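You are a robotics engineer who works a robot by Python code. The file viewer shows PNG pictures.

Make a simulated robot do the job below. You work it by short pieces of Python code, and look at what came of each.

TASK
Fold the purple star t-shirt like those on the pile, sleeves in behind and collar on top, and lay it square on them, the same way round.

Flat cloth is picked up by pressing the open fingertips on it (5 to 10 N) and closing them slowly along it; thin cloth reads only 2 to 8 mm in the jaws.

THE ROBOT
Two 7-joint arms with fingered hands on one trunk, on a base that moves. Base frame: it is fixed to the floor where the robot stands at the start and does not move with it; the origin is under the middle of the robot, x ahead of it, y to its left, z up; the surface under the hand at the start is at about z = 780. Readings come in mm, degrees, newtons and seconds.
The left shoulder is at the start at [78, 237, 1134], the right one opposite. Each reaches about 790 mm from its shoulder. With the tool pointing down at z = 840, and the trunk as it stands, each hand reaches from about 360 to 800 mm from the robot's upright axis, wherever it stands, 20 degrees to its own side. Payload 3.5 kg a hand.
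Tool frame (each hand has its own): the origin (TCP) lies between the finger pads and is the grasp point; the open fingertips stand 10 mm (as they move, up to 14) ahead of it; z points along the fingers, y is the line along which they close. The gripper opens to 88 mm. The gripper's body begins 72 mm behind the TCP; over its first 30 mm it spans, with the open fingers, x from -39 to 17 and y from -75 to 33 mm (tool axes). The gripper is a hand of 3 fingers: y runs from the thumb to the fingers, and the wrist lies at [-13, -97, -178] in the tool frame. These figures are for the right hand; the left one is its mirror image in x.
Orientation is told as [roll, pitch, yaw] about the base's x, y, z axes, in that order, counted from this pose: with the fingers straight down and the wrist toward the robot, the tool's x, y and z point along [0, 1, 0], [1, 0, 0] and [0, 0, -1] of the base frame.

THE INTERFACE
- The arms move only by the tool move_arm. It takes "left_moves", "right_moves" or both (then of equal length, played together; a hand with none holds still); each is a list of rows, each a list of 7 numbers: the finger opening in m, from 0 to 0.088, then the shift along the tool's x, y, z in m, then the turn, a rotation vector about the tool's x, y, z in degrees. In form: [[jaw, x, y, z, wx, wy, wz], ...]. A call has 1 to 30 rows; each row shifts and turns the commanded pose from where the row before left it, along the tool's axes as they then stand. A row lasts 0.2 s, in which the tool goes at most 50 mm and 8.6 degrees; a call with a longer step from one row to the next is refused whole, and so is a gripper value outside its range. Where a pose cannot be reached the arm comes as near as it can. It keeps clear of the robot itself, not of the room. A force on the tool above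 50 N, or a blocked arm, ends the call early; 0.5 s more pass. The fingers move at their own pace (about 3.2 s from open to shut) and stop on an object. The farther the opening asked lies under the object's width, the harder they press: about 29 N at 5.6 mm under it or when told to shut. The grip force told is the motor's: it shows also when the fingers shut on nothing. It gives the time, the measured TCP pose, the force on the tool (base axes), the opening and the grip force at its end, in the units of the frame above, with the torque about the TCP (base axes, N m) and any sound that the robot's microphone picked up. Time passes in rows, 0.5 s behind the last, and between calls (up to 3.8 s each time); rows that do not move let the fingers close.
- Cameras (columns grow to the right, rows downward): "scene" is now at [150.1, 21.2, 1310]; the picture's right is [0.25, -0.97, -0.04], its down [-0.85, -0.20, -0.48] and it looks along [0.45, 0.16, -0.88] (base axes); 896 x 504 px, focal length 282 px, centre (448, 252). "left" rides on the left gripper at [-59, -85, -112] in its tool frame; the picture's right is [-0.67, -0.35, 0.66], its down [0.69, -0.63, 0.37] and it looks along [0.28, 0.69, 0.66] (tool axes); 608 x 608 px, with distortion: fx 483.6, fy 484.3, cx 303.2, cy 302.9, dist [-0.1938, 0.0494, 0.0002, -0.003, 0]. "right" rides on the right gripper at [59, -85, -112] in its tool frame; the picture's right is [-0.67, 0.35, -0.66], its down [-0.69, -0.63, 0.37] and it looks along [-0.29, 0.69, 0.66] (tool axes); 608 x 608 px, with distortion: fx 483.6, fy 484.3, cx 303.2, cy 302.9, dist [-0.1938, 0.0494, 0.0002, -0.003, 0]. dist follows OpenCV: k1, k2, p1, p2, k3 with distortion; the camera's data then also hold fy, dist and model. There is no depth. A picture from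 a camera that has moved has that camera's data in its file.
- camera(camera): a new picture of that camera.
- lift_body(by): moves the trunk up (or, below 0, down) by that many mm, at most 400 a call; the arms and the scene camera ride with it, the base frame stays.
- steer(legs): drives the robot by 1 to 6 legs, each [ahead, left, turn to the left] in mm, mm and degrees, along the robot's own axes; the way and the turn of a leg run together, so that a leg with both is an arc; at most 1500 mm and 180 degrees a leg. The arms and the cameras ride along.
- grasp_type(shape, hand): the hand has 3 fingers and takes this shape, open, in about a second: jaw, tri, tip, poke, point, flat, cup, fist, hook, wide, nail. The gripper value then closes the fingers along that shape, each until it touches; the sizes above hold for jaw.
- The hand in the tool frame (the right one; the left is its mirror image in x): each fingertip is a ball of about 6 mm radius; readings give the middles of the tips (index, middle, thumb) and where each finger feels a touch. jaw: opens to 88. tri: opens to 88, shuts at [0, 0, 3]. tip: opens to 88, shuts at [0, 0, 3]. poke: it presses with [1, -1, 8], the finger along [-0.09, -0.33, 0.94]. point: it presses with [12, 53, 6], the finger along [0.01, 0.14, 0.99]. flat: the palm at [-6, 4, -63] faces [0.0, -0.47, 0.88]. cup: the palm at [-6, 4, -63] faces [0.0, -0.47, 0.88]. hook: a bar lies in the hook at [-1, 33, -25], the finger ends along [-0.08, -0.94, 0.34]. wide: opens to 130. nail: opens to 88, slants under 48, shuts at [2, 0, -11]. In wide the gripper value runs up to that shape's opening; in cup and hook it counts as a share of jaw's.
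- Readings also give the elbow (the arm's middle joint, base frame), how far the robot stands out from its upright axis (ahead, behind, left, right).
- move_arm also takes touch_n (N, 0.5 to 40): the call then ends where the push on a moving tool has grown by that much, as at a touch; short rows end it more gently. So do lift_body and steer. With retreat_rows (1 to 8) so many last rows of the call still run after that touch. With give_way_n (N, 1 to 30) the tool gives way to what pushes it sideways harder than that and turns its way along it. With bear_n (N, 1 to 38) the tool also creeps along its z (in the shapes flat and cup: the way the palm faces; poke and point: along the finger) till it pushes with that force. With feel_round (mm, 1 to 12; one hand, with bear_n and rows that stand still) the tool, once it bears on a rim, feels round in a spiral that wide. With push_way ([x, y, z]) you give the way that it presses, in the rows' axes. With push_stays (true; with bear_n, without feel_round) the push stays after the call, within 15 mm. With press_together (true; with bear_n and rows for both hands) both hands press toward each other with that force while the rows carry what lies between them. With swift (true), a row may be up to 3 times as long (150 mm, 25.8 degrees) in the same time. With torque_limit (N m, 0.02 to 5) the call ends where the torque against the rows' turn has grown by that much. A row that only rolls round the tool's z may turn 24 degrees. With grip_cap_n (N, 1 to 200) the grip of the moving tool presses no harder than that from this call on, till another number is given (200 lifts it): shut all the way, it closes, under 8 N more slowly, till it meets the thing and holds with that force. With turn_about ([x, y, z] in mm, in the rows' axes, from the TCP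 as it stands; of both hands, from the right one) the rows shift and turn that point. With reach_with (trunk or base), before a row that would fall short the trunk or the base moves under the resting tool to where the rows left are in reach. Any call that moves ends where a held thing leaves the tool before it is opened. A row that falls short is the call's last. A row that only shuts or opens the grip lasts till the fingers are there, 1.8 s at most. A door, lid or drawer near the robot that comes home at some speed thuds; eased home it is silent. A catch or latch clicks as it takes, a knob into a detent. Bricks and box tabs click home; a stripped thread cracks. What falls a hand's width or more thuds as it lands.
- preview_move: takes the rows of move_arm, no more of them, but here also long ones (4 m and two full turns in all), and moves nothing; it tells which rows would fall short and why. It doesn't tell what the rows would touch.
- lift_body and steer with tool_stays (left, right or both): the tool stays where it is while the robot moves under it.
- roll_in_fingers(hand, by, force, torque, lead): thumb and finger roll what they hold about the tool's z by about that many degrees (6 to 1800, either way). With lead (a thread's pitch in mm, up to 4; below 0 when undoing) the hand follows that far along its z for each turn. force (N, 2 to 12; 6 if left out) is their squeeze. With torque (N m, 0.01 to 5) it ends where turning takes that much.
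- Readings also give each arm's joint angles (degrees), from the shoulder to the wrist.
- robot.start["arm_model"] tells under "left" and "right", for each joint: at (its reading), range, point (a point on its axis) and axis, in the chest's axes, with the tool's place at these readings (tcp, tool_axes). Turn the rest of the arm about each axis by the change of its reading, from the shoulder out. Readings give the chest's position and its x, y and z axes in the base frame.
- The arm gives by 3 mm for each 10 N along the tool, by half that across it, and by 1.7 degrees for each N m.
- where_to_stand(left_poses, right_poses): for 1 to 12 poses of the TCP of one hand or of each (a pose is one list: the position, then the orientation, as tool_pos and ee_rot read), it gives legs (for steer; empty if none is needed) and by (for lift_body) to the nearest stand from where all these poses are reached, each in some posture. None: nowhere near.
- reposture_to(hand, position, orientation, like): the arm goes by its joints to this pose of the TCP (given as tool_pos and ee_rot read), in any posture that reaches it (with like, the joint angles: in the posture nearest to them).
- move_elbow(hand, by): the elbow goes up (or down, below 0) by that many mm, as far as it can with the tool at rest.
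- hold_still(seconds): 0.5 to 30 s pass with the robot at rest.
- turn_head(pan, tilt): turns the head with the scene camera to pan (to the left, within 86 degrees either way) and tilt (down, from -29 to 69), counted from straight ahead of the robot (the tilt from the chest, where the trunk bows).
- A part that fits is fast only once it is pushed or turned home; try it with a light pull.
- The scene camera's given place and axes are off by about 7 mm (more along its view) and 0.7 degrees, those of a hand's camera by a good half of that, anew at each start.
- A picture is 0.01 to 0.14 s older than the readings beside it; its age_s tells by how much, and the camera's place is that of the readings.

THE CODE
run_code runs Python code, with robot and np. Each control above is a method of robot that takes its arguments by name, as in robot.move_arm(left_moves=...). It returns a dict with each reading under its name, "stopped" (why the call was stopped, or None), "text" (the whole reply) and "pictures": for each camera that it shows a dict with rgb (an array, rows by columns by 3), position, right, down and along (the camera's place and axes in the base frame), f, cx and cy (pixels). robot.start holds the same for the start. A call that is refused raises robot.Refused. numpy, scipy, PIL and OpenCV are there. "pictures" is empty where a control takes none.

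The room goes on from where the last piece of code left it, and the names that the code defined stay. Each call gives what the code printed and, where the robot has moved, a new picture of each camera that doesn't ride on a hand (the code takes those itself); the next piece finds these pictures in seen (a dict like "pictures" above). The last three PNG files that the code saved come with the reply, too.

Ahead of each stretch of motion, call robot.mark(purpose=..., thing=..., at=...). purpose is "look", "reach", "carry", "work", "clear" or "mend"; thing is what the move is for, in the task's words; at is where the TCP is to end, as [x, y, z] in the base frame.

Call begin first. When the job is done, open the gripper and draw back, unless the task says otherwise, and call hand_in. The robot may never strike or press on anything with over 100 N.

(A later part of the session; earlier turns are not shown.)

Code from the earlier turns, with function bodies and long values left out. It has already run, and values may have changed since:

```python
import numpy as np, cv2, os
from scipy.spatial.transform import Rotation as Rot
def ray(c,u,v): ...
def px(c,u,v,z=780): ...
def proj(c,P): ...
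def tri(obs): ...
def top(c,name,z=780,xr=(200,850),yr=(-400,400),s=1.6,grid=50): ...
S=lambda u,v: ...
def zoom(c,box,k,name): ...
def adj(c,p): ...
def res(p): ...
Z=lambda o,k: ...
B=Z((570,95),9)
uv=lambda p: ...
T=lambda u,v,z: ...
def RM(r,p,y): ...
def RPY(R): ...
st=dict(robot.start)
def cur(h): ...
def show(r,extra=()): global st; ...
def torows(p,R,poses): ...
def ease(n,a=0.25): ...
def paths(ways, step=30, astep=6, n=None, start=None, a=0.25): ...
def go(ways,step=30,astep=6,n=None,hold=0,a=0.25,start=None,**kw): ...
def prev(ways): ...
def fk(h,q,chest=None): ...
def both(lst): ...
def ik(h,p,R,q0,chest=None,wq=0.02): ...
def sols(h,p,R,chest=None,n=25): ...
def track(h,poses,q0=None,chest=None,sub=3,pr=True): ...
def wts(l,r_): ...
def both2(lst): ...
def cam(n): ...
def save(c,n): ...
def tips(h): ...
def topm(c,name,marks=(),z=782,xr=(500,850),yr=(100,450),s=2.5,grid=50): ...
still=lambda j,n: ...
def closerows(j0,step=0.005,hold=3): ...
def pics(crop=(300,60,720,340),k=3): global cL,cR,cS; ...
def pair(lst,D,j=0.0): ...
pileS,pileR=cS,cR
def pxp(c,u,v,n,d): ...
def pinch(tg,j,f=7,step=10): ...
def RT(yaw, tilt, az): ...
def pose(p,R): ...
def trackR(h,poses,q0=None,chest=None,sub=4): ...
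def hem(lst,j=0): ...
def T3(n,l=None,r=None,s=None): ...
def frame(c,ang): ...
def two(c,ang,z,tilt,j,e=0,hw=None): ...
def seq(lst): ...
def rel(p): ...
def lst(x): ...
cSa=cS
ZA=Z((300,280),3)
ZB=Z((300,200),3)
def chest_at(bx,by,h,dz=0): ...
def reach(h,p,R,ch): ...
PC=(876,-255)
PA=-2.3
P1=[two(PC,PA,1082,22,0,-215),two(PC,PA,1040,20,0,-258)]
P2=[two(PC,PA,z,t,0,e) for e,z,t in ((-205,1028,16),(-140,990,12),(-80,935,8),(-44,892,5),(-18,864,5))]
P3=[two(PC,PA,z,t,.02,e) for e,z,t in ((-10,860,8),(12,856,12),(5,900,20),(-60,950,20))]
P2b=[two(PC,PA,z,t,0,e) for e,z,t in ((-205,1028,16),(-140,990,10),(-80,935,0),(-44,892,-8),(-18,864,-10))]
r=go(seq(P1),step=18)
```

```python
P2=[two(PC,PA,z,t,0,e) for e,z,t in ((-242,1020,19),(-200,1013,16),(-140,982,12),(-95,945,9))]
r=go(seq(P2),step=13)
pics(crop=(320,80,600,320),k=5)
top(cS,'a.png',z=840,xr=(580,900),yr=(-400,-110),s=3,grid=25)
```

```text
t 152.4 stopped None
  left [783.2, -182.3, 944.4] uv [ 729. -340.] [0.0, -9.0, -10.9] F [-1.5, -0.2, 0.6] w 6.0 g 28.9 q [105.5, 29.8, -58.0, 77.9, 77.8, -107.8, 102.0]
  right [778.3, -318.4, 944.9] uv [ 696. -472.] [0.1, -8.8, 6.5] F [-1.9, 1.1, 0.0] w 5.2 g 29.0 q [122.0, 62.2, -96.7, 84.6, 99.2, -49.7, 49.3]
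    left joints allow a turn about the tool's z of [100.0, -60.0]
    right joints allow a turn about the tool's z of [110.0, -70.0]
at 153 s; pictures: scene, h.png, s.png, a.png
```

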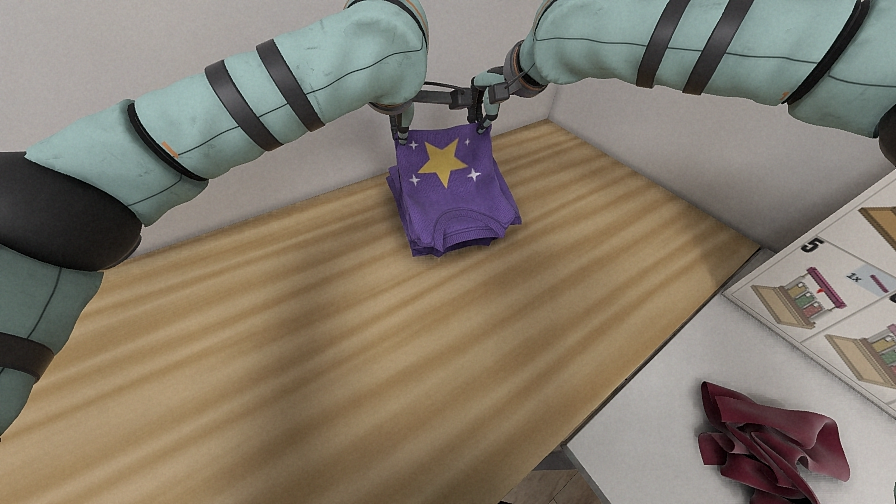

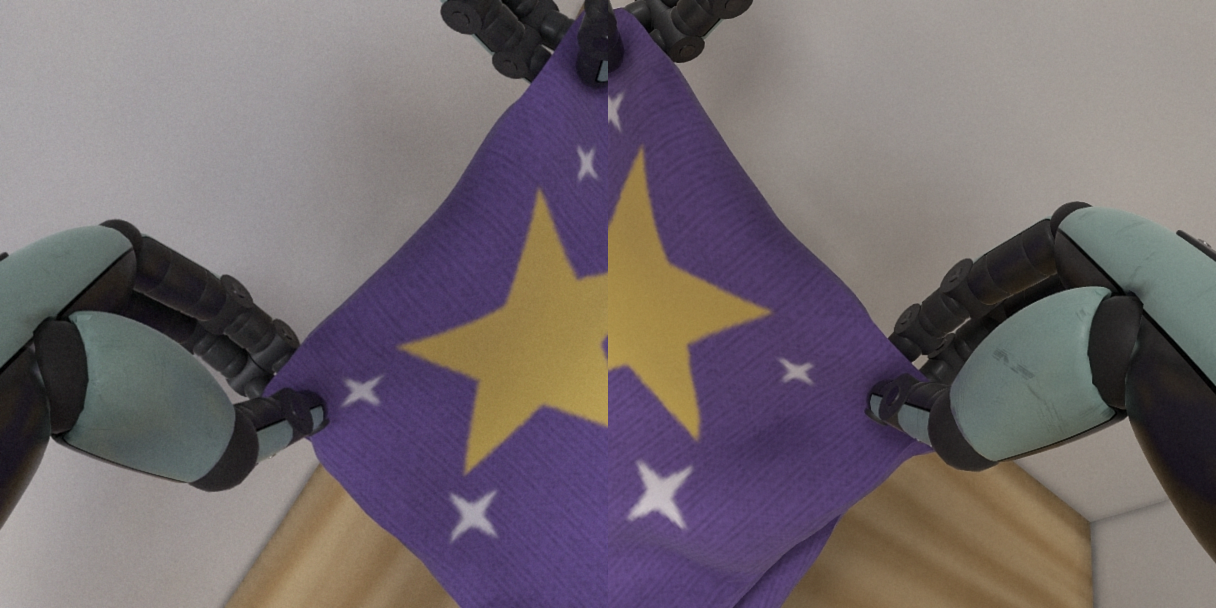

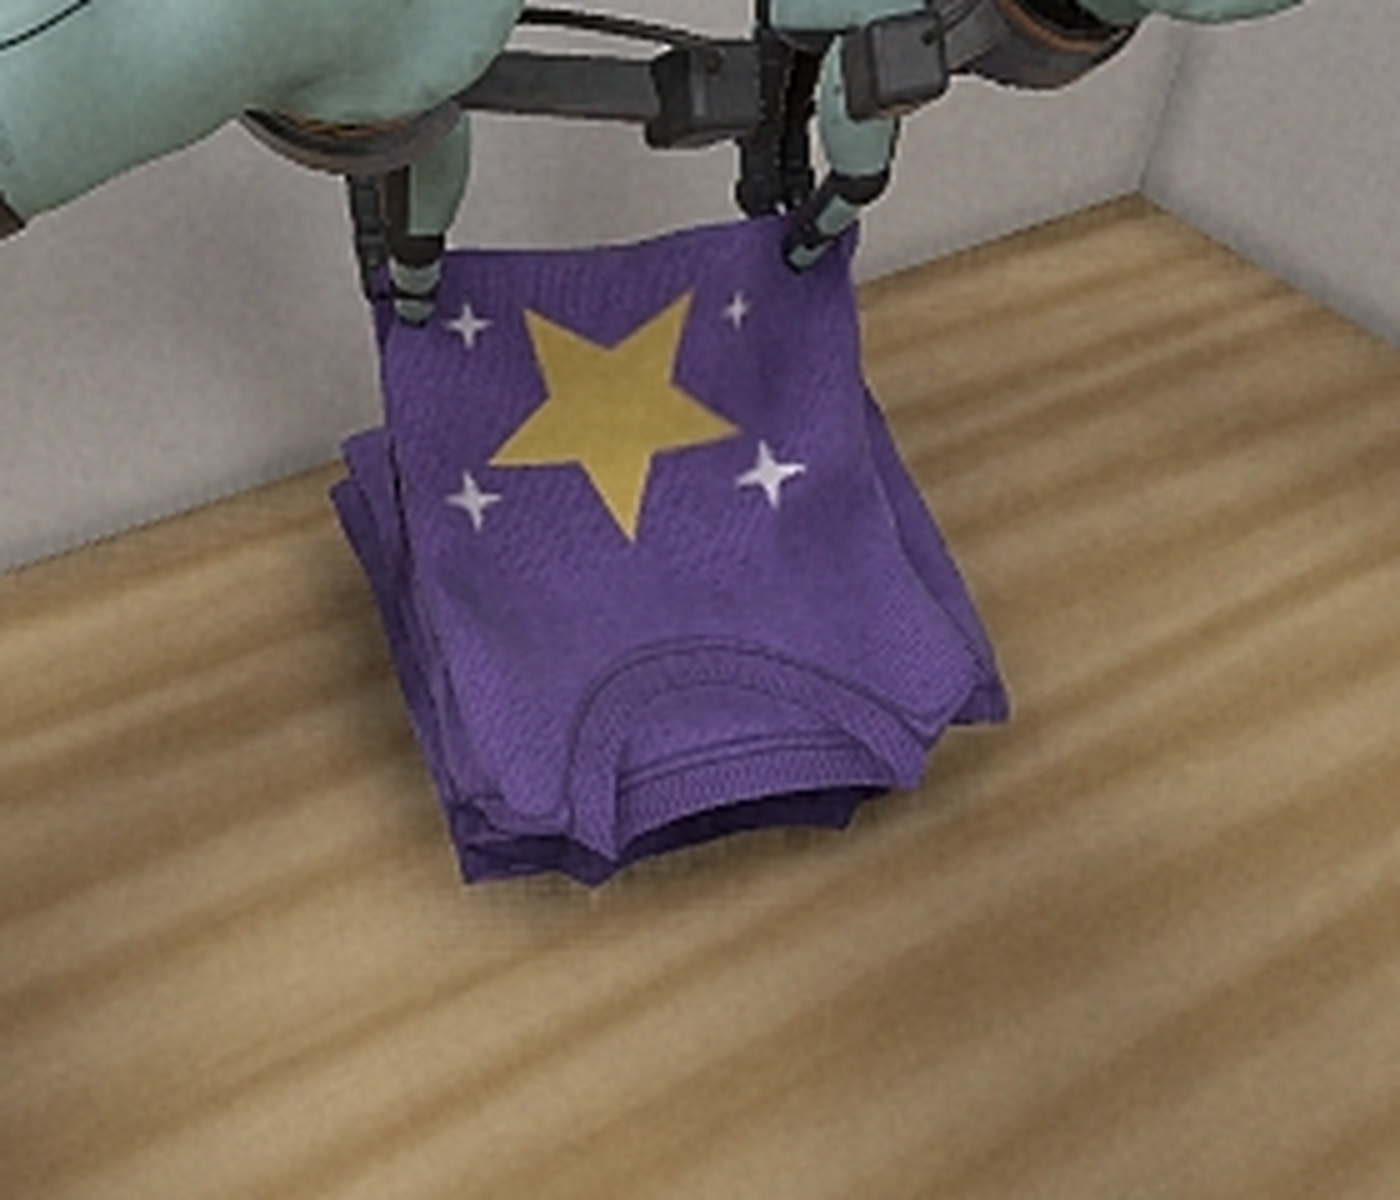

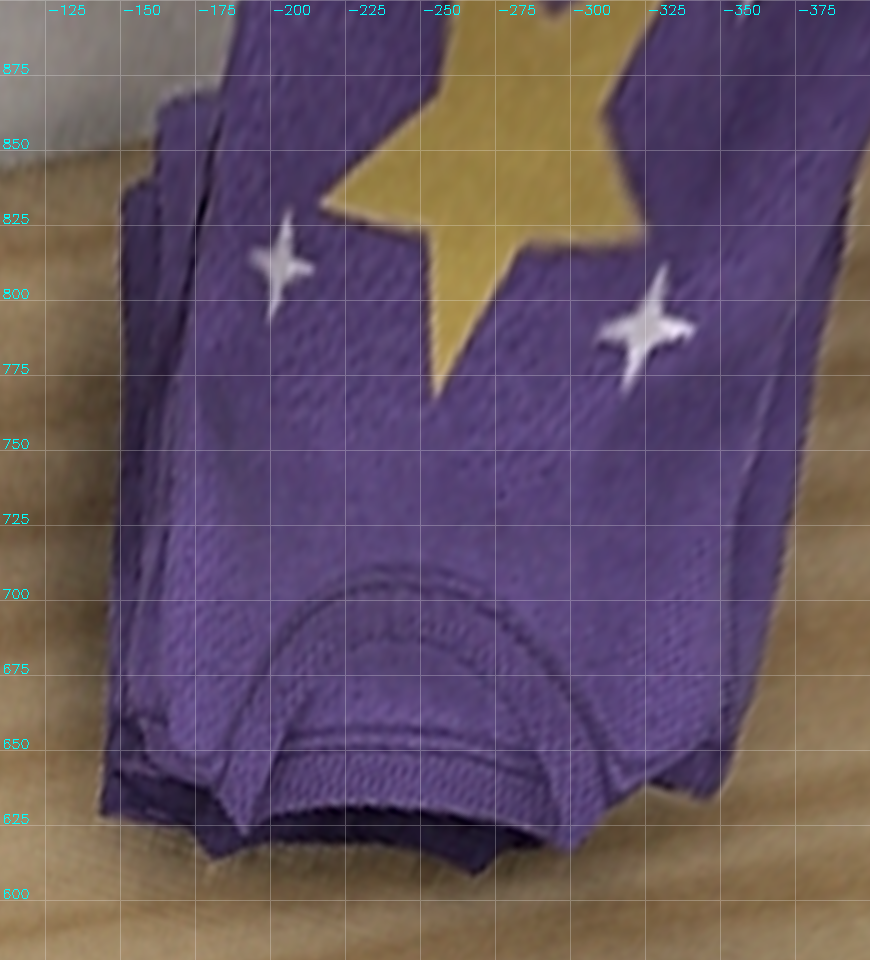

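```python
robot.mark(purpose='carry',thing='folded purple star t-shirt, onto the pile',at=two(PC,PA,864,4,0,-16)['left'][0].round(0).tolist())
P2=[two(PC,PA,z,t,0,e) for e,z,t in ((-65,912,7),(-38,883,5),(-16,864,4))]
prev(seq(P2))
r=go(seq(P2),step=10)
pics(crop=(340,100,560,290),k=6)
top(cS,'a.png',z=848,xr=(580,920),yr=(-400,-110),s=3,grid=25)
```

```text
every row is in reach
left fingertips at the last pose, as now bent (base frame): [[872.0, -193.0, 862.0], [873.0, -179.0, 862.0], [860.0, -188.0, 864.0]]
right fingertips at the last pose, as now bent (base frame): [[866.0, -316.0, 862.0], [867.0, -332.0, 862.0], [852.0, -322.0, 863.0]]
t 157.5 stopped None
  left [863.2, -185.9, 865.0] uv [ 806. -360.] [0.3, -4.1, -11.5] F [-1.2, -0.2, 1.5] w 6.0 g 28.6 q [103.4, 19.9, -58.5, 46.6, 68.7, -84.0, 76.6]
  right [857.4, -322.9, 865.1] uv [ 772. -493.] [0.3, -4.1, 7.0] F [-1.8, 1.1, 1.1] w 5.0 g 29.1 q [110.4, 41.3, -90.9, 48.4, 112.0, -50.5, 24.9]
    left joints allow a turn about the tool's z of [50.0, -20.0]
    right joints allow a turn about the tool's z of [60.0, -20.0]
at 158 s; pictures: scene, h.png, s.png, a.png
```

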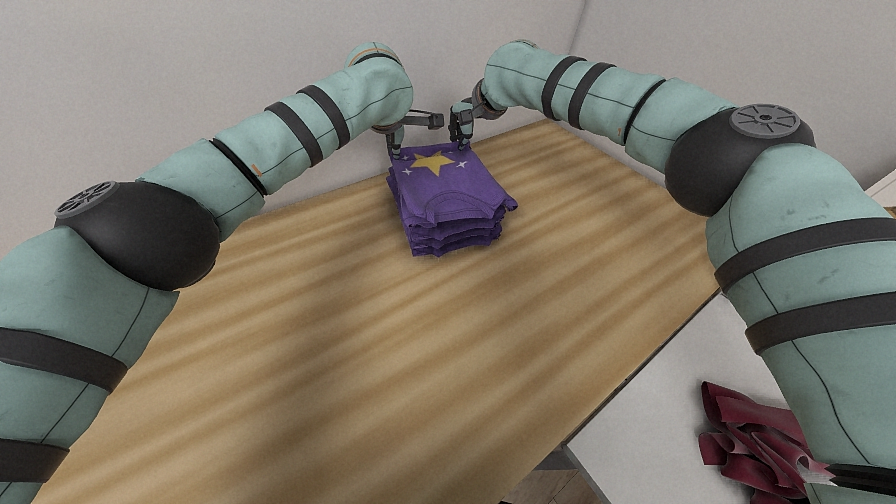

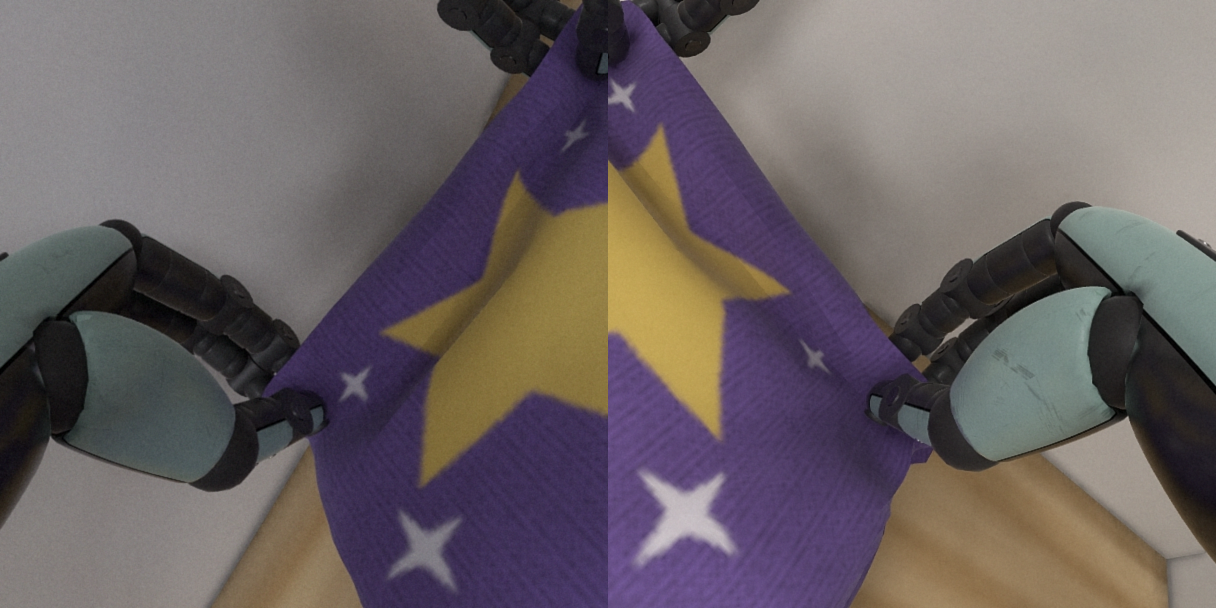

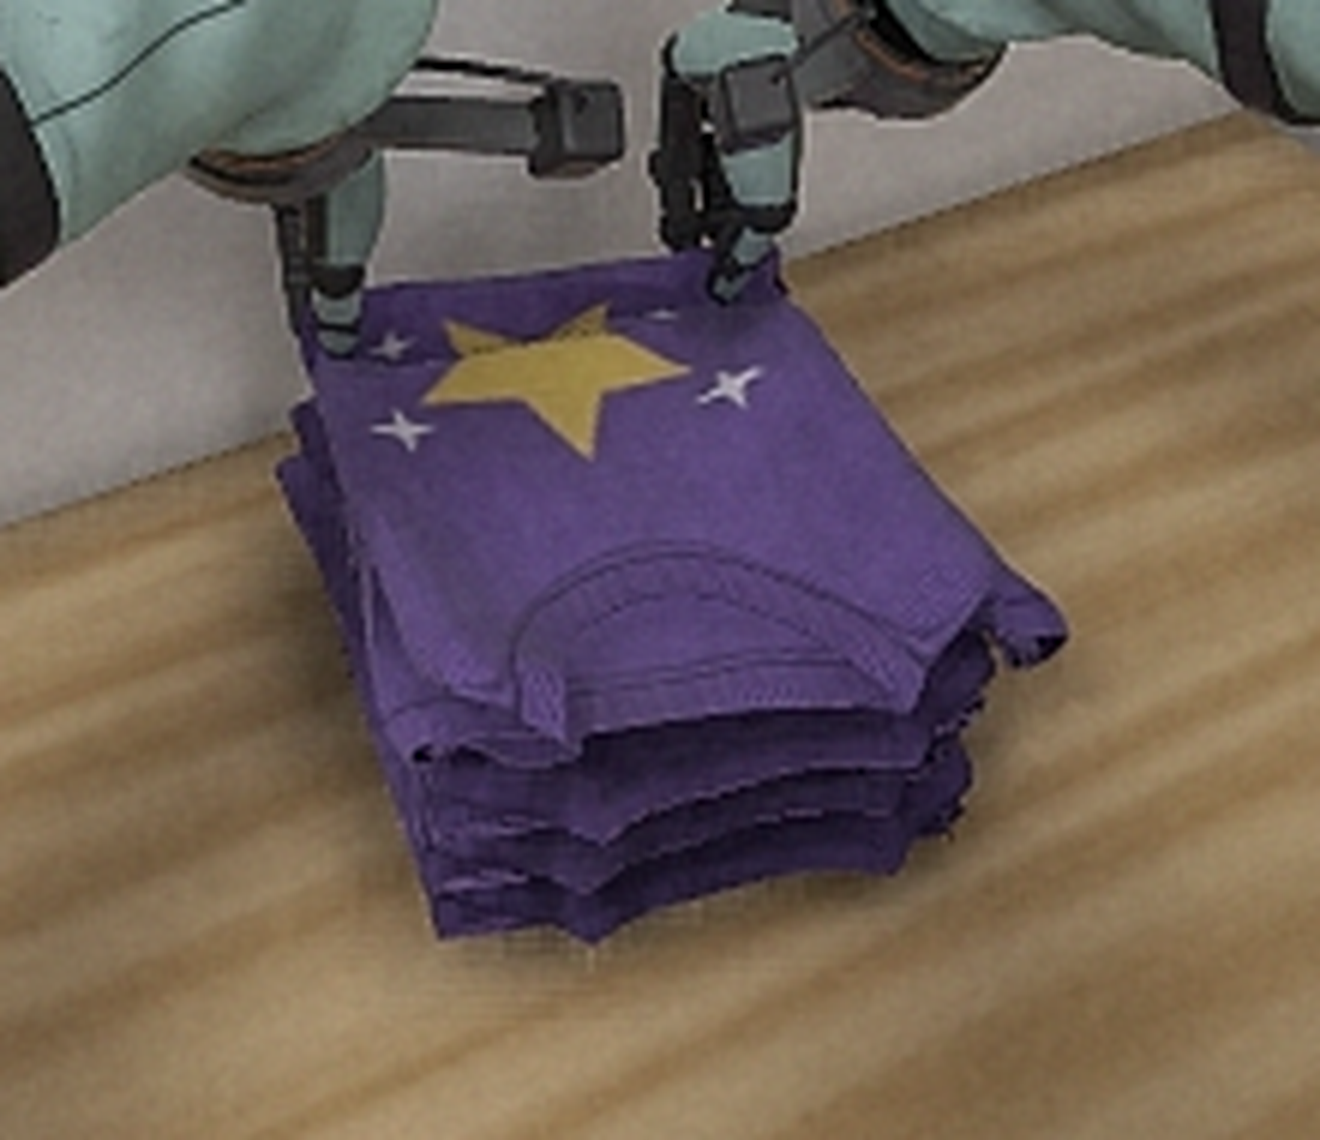

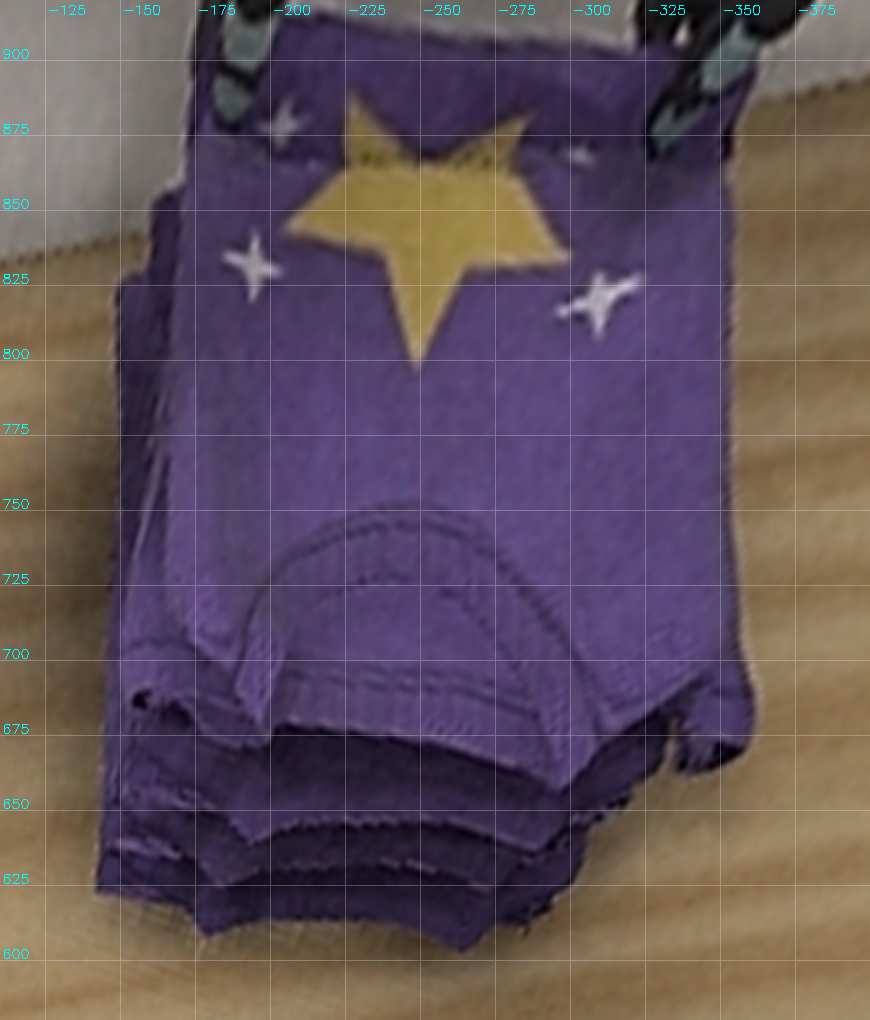

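```python
ZS=Z((340,100),6)
for n,ob in dict(starL=[(cS,*ZS(422,404)),(cL,421,486)],sparkL=[(cS,*ZS(402,431)),(cL,423,548)],starR=[(cS,*ZS(690,371)),(cR,111,438)],sparkR=[(cS,*ZS(730,388)),(cR,77,514)],
   BL=[(cS,*ZS(445,320)),(cL,382,331),(cR,53,125)],BR=[(cS,*ZS(607,305)),(cL,519,172),(cR,180,293)],sSL=[(cS,*ZS(392,346)),(cL,355,385),(cR,13,96)]).items():
    p,e=tri(ob); print(n,p.round(0),np.round(e,1))
for z in (850,858,865): print(z,[px(cS,*ZS(*p),z).round(0)[:2].tolist() for p in [(562,742),(915,714),(415,760),(1068,640),(590,460)]])
print('pile ref',{n:px(pileS,*B(*b),833).round(0)[:2].tolist() for n,b in dict(sL=(435,298),sR=(815,338),sT=(610,425),colL=(382,738),colR=(845,818)).items()})
print('pile now',[px(cS,*ZS(*p),831).round(0)[:2].tolist() for p in [(603,843),(918,768)]])
```

```text
starL [ 812. -195.  872.] [1. 1.]
sparkL [ 802. -186.  870.] [0.9 0.9]
starR [ 806. -289.  867.] [2.1 2.1]
sparkR [ 787. -294.  873.] [1.3 1.3]
BL [ 854. -217.  870.] [1.6 2.4 2.4]
BR [ 855. -276.  863.] [1.8 1.3 2.1]
sSL [ 856. -198.  862.] [1.6 2.6 2.7]
850 [[677.0, -195.0], [654.0, -297.0], [684.0, -154.0], [667.0, -356.0], [794.0, -247.0]]
858 [[670.0, -193.0], [647.0, -292.0], [676.0, -152.0], [660.0, -350.0], [784.0, -244.0]]
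865 [[663.0, -190.0], [641.0, -287.0], [670.0, -151.0], [654.0, -344.0], [776.0, -240.0]]
pile ref {'sL': [811.0, -213.0], 'sR': [816.0, -307.0], 'sT': [771.0, -255.0], 'colL': [650.0, -199.0], 'colR': [648.0, -302.0]}
pile now [[653.0, -199.0], [649.0, -299.0]]
at 158 s; pictures: none, as the robot has not moved
```

```python
print('wall u',[uv(px(cL,*p,780)).round(0) for p in [(212,605),(262,520),(308,448)]])
PC2=(875,-259)
A=[two(PC2,PA,863,7,.022,-13)]
Bq=[two(PC2,PA,861,11,.022,-2),two(PC2,PA,860,15,.022,9)]
Cq=[two(PC2,PA,885,18,.03,6),two(PC2,PA,930,20,.05,-25,hw=85),two(PC2,PA,975,20,.07,-110,hw=130)]
prev(seq(A+Bq+Cq))
robot.mark(purpose='clear',thing='folded purple star t-shirt: let go and lay its fold flat',at=Bq[-1]['left'][0].round(0).tolist())
r=go(seq(A),n=3,hold=3)
r=go(seq(Bq),step=5,astep=2.5,touch_n=8)
pics(crop=(340,100,560,290),k=6)
```

```text
wall u [array([ 880., -209.]), array([ 881., -269.]), array([ 879., -318.])]
every row is in reach
left fingertips at the last pose, as now bent (base frame): [[780.0, -132.0, 975.0], [781.0, -118.0, 974.0], [768.0, -126.0, 974.0]]
right fingertips at the last pose, as now bent (base frame): [[768.0, -376.0, 975.0], [769.0, -393.0, 974.0], [755.0, -383.0, 972.0]]
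t 159.2 stopped None
  left [864.5, -190.6, 862.3] uv [ 807. -365.] [-0.1, -6.5, -11.4] F [0.6, 0.9, 0.7] w 21.8 g 0.0 q [102.7, 20.1, -59.5, 48.4, 65.8, -82.3, 78.7]
  right [859.0, -326.6, 862.6] uv [ 773. -497.] [-0.3, -7.0, 6.6] F [0.8, 1.4, 1.9] w 25.6 g 0.1 q [110.2, 43.4, -92.5, 52.5, 107.1, -45.3, 27.7]
    left_mean force [0.87, 0.79, 0.78]
    right_mean force [1.11, 1.27, 2.07]
    left joints allow a turn about the tool's z of [60.0, -20.0]
    right joints allow a turn about the tool's z of [70.0, -30.0]
t 161.1 stopped None
  left [885.9, -191.5, 862.1] uv [ 827. -370.] [-0.1, -15.1, -11.5] F [-1.3, 1.0, 3.7] w 20.8 g 0.0 q [101.3, 21.0, -62.4, 49.8, 55.6, -74.3, 81.2]
  right [881.0, -327.6, 861.6] uv [ 795. -502.] [0.0, -14.9, 6.5] F [-1.4, 2.9, 5.5] w 22.0 g 0.0 q [108.0, 42.5, -92.1, 50.9, 100.3, -34.7, 27.0]
    left joints allow a turn about the tool's z of [60.0, -30.0]
    right joints allow a turn about the tool's z of [0.0, 0.0]
at 161 s; pictures: scene, h.png, s.png
```

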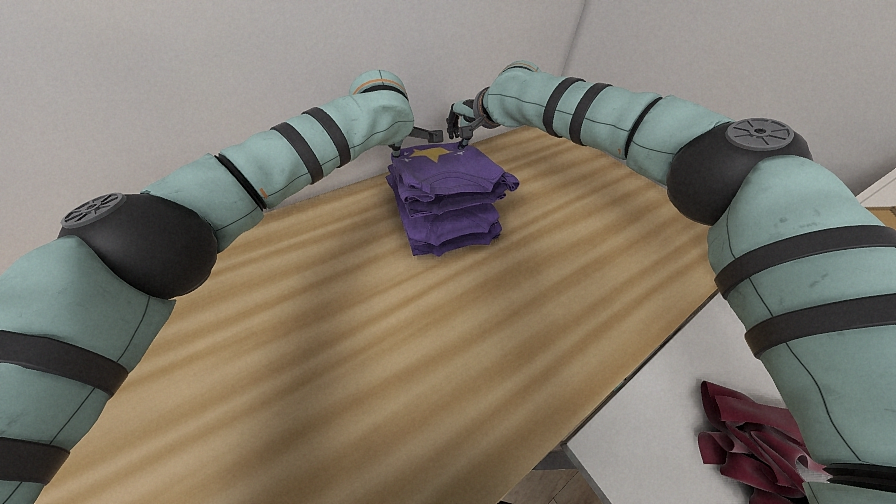

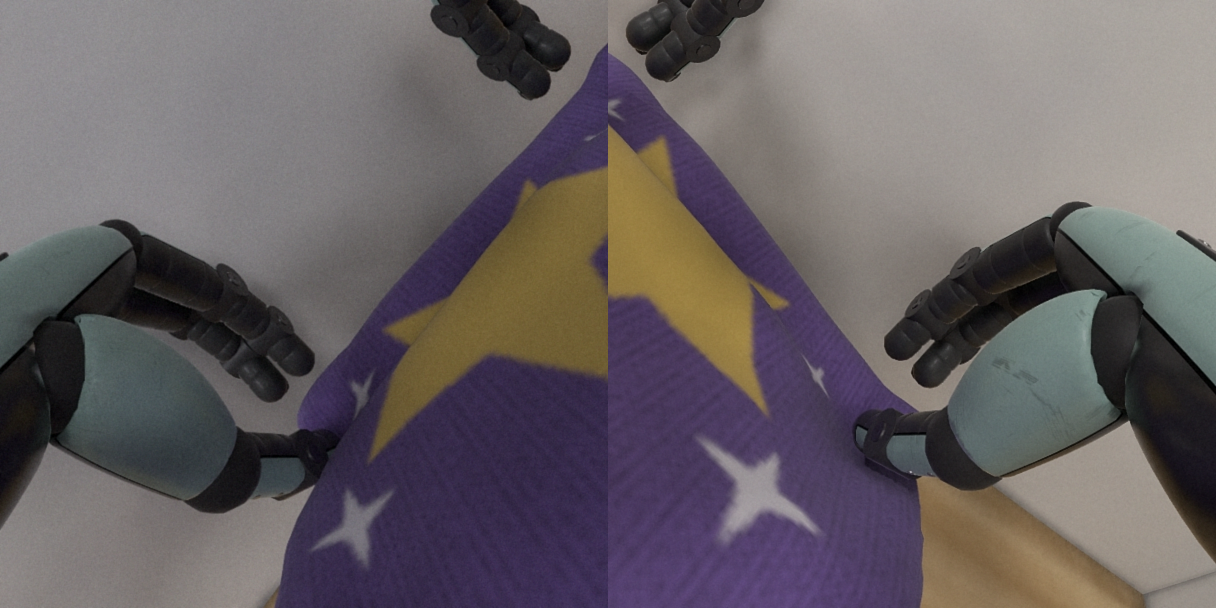

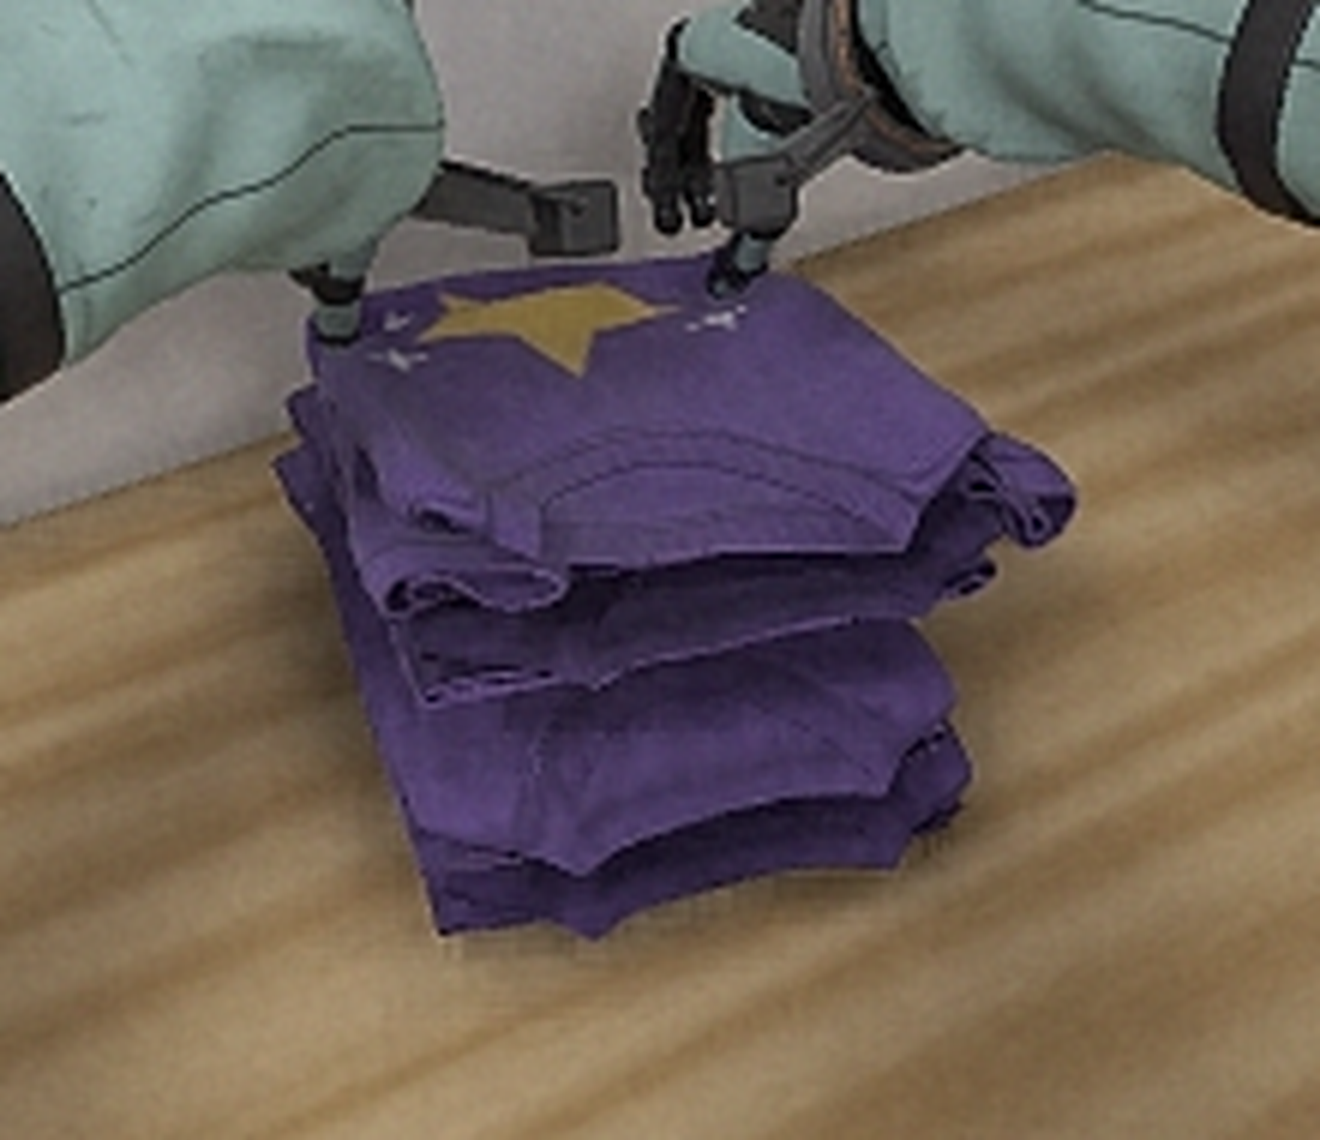

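```python
cS_tip=cS
robot.mark(purpose='mend',thing='pile of shirts: let its top shirt settle again',at=two(PC2,PA,865,13,.022,0)['left'][0].round(0).tolist())
r=go(seq([two(PC2,PA,864,13,.022,0)]),n=8,hold=2)
pics(crop=(340,100,560,290),k=6)
```

```text
t 164.4 stopped None
  left [878.5, -191.2, 862.0] uv [ 820. -368.] [0.4, -13.0, -11.1] F [-0.5, -0.4, 3.7] w 21.6 g 0.0 q [101.5, 20.7, -61.5, 50.2, 57.9, -77.6, 81.4]
  right [872.4, -326.9, 863.4] uv [ 786. -500.] [-0.2, -13.2, 7.1] F [-2.8, 1.2, 3.9] w 22.0 g 0.1 q [108.7, 43.9, -92.2, 53.5, 100.8, -36.9, 28.0]
    left_mean force [-0.61, -0.43, 2.26]
    right_mean force [-3.1, 1.53, 3.92]
    left joints allow a turn about the tool's z of [60.0, -30.0]
    right joints allow a turn about the tool's z of [70.0, -30.0]
at 164 s; pictures: scene, h.png, s.png
```

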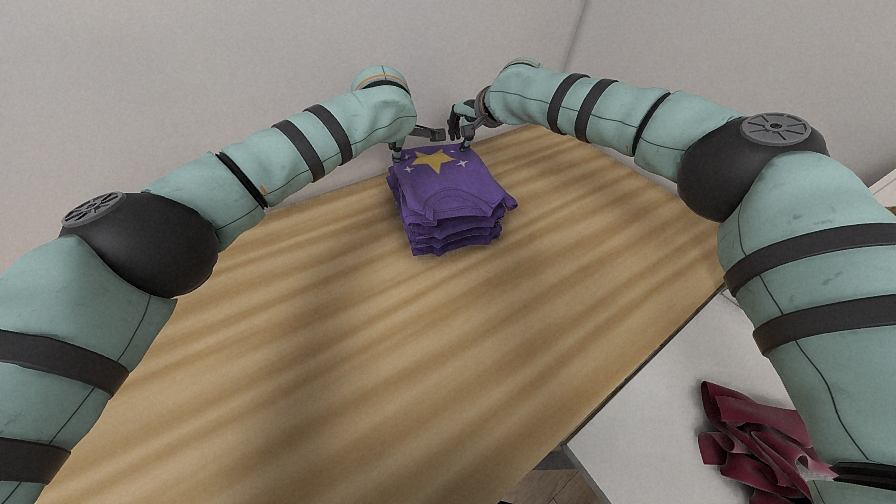

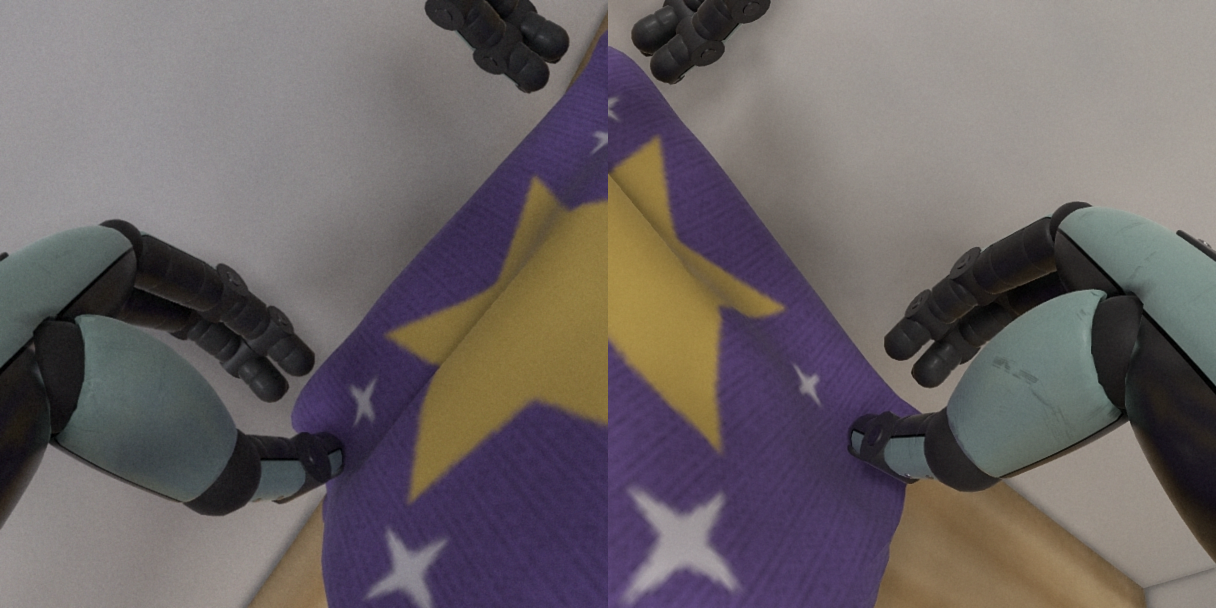

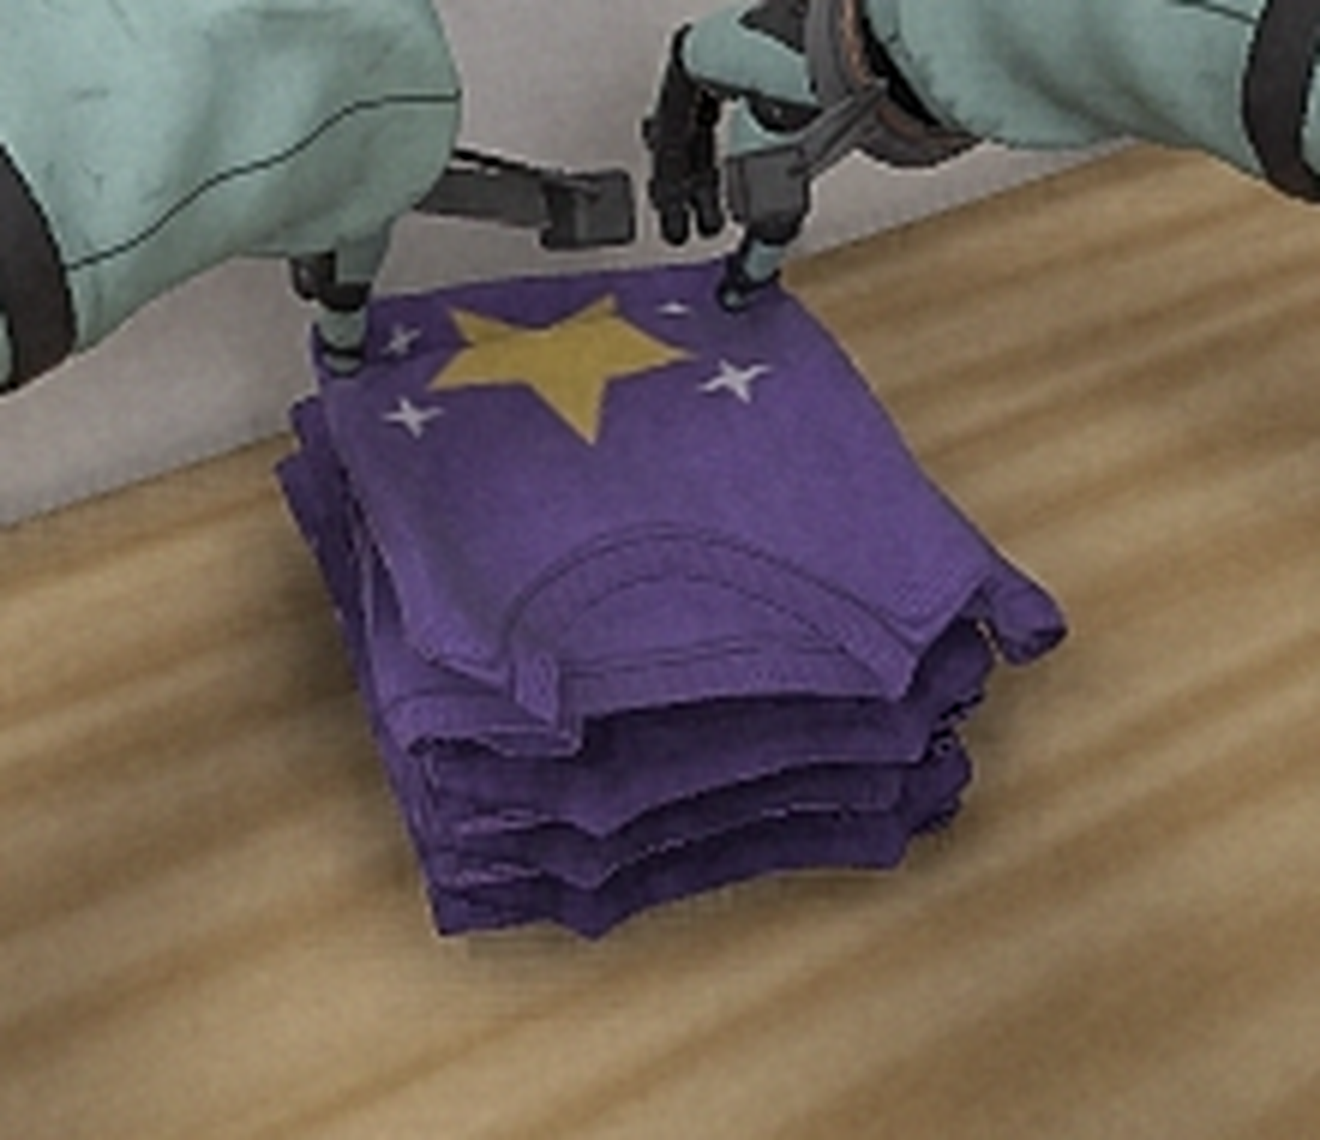

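```python
robot.mark(purpose='clear',thing='folded purple star t-shirt on the pile',at=two(PC2,PA,975,15,.07,-150,hw=150)['left'][0].round(0).tolist())
r=go(seq([two(PC2,PA,898,13,.03,-1)]),step=7)
w=seq([two(PC2,PA,935,14,.06,-30,hw=88),two(PC2,PA,975,15,.088,-150,hw=150)])
prev(w)
r=go(w,step=22)
pics(crop=(340,100,560,290),k=6)
top(cS,'a.png',z=862,xr=(580,920),yr=(-400,-110),s=3,grid=25)
```

```text
t 166.4 stopped None
  left [877.3, -191.1, 896.9] uv [ 819. -368.] [-0.2, -13.2, -11.0] F [-0.5, -0.7, 0.1] w 29.6 g 0.2 q [103.6, 21.8, -59.2, 51.5, 60.3, -81.1, 81.0]
  right [871.5, -327.5, 896.7] uv [ 785. -500.] [0.2, -12.7, 6.6] F [-0.2, -0.1, -0.1] w 31.2 g 0.1 q [111.8, 44.8, -92.2, 53.3, 105.1, -40.8, 27.5]
    left joints allow a turn about the tool's z of [60.0, -30.0]
    right joints allow a turn about the tool's z of [70.0, -30.0]
every row is in reach
left fingertips at the last pose, as now bent (base frame): [[751.0, -111.0, 978.0], [753.0, -97.0, 978.0], [711.0, -98.0, 967.0]]
right fingertips at the last pose, as now bent (base frame): [[739.0, -395.0, 977.0], [740.0, -409.0, 977.0], [698.0, -405.0, 965.0]]
t 169.4 stopped None
  left [730.8, -102.4, 974.6] uv [ 694. -251.] [-0.1, -14.9, -11.6] F [0.1, 0.4, 0.5] w 82.4 g 0.2 q [102.6, 46.6, -56.1, 107.9, 86.0, -119.7, 117.4]
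  right [718.1, -402.6, 973.5] uv [ 620. -542.] [0.3, -15.1, 6.3] F [-1.9, 1.6, -1.2] w 83.0 g 0.0 q [120.6, 82.5, -94.6, 98.1, 97.3, -44.0, 41.8]
    left joints allow a turn about the tool's z of [150.0, -40.0]
    right joints allow a turn about the tool's z of [130.0, -100.0]
at 169 s; pictures: scene, h.png, s.png, a.png
```

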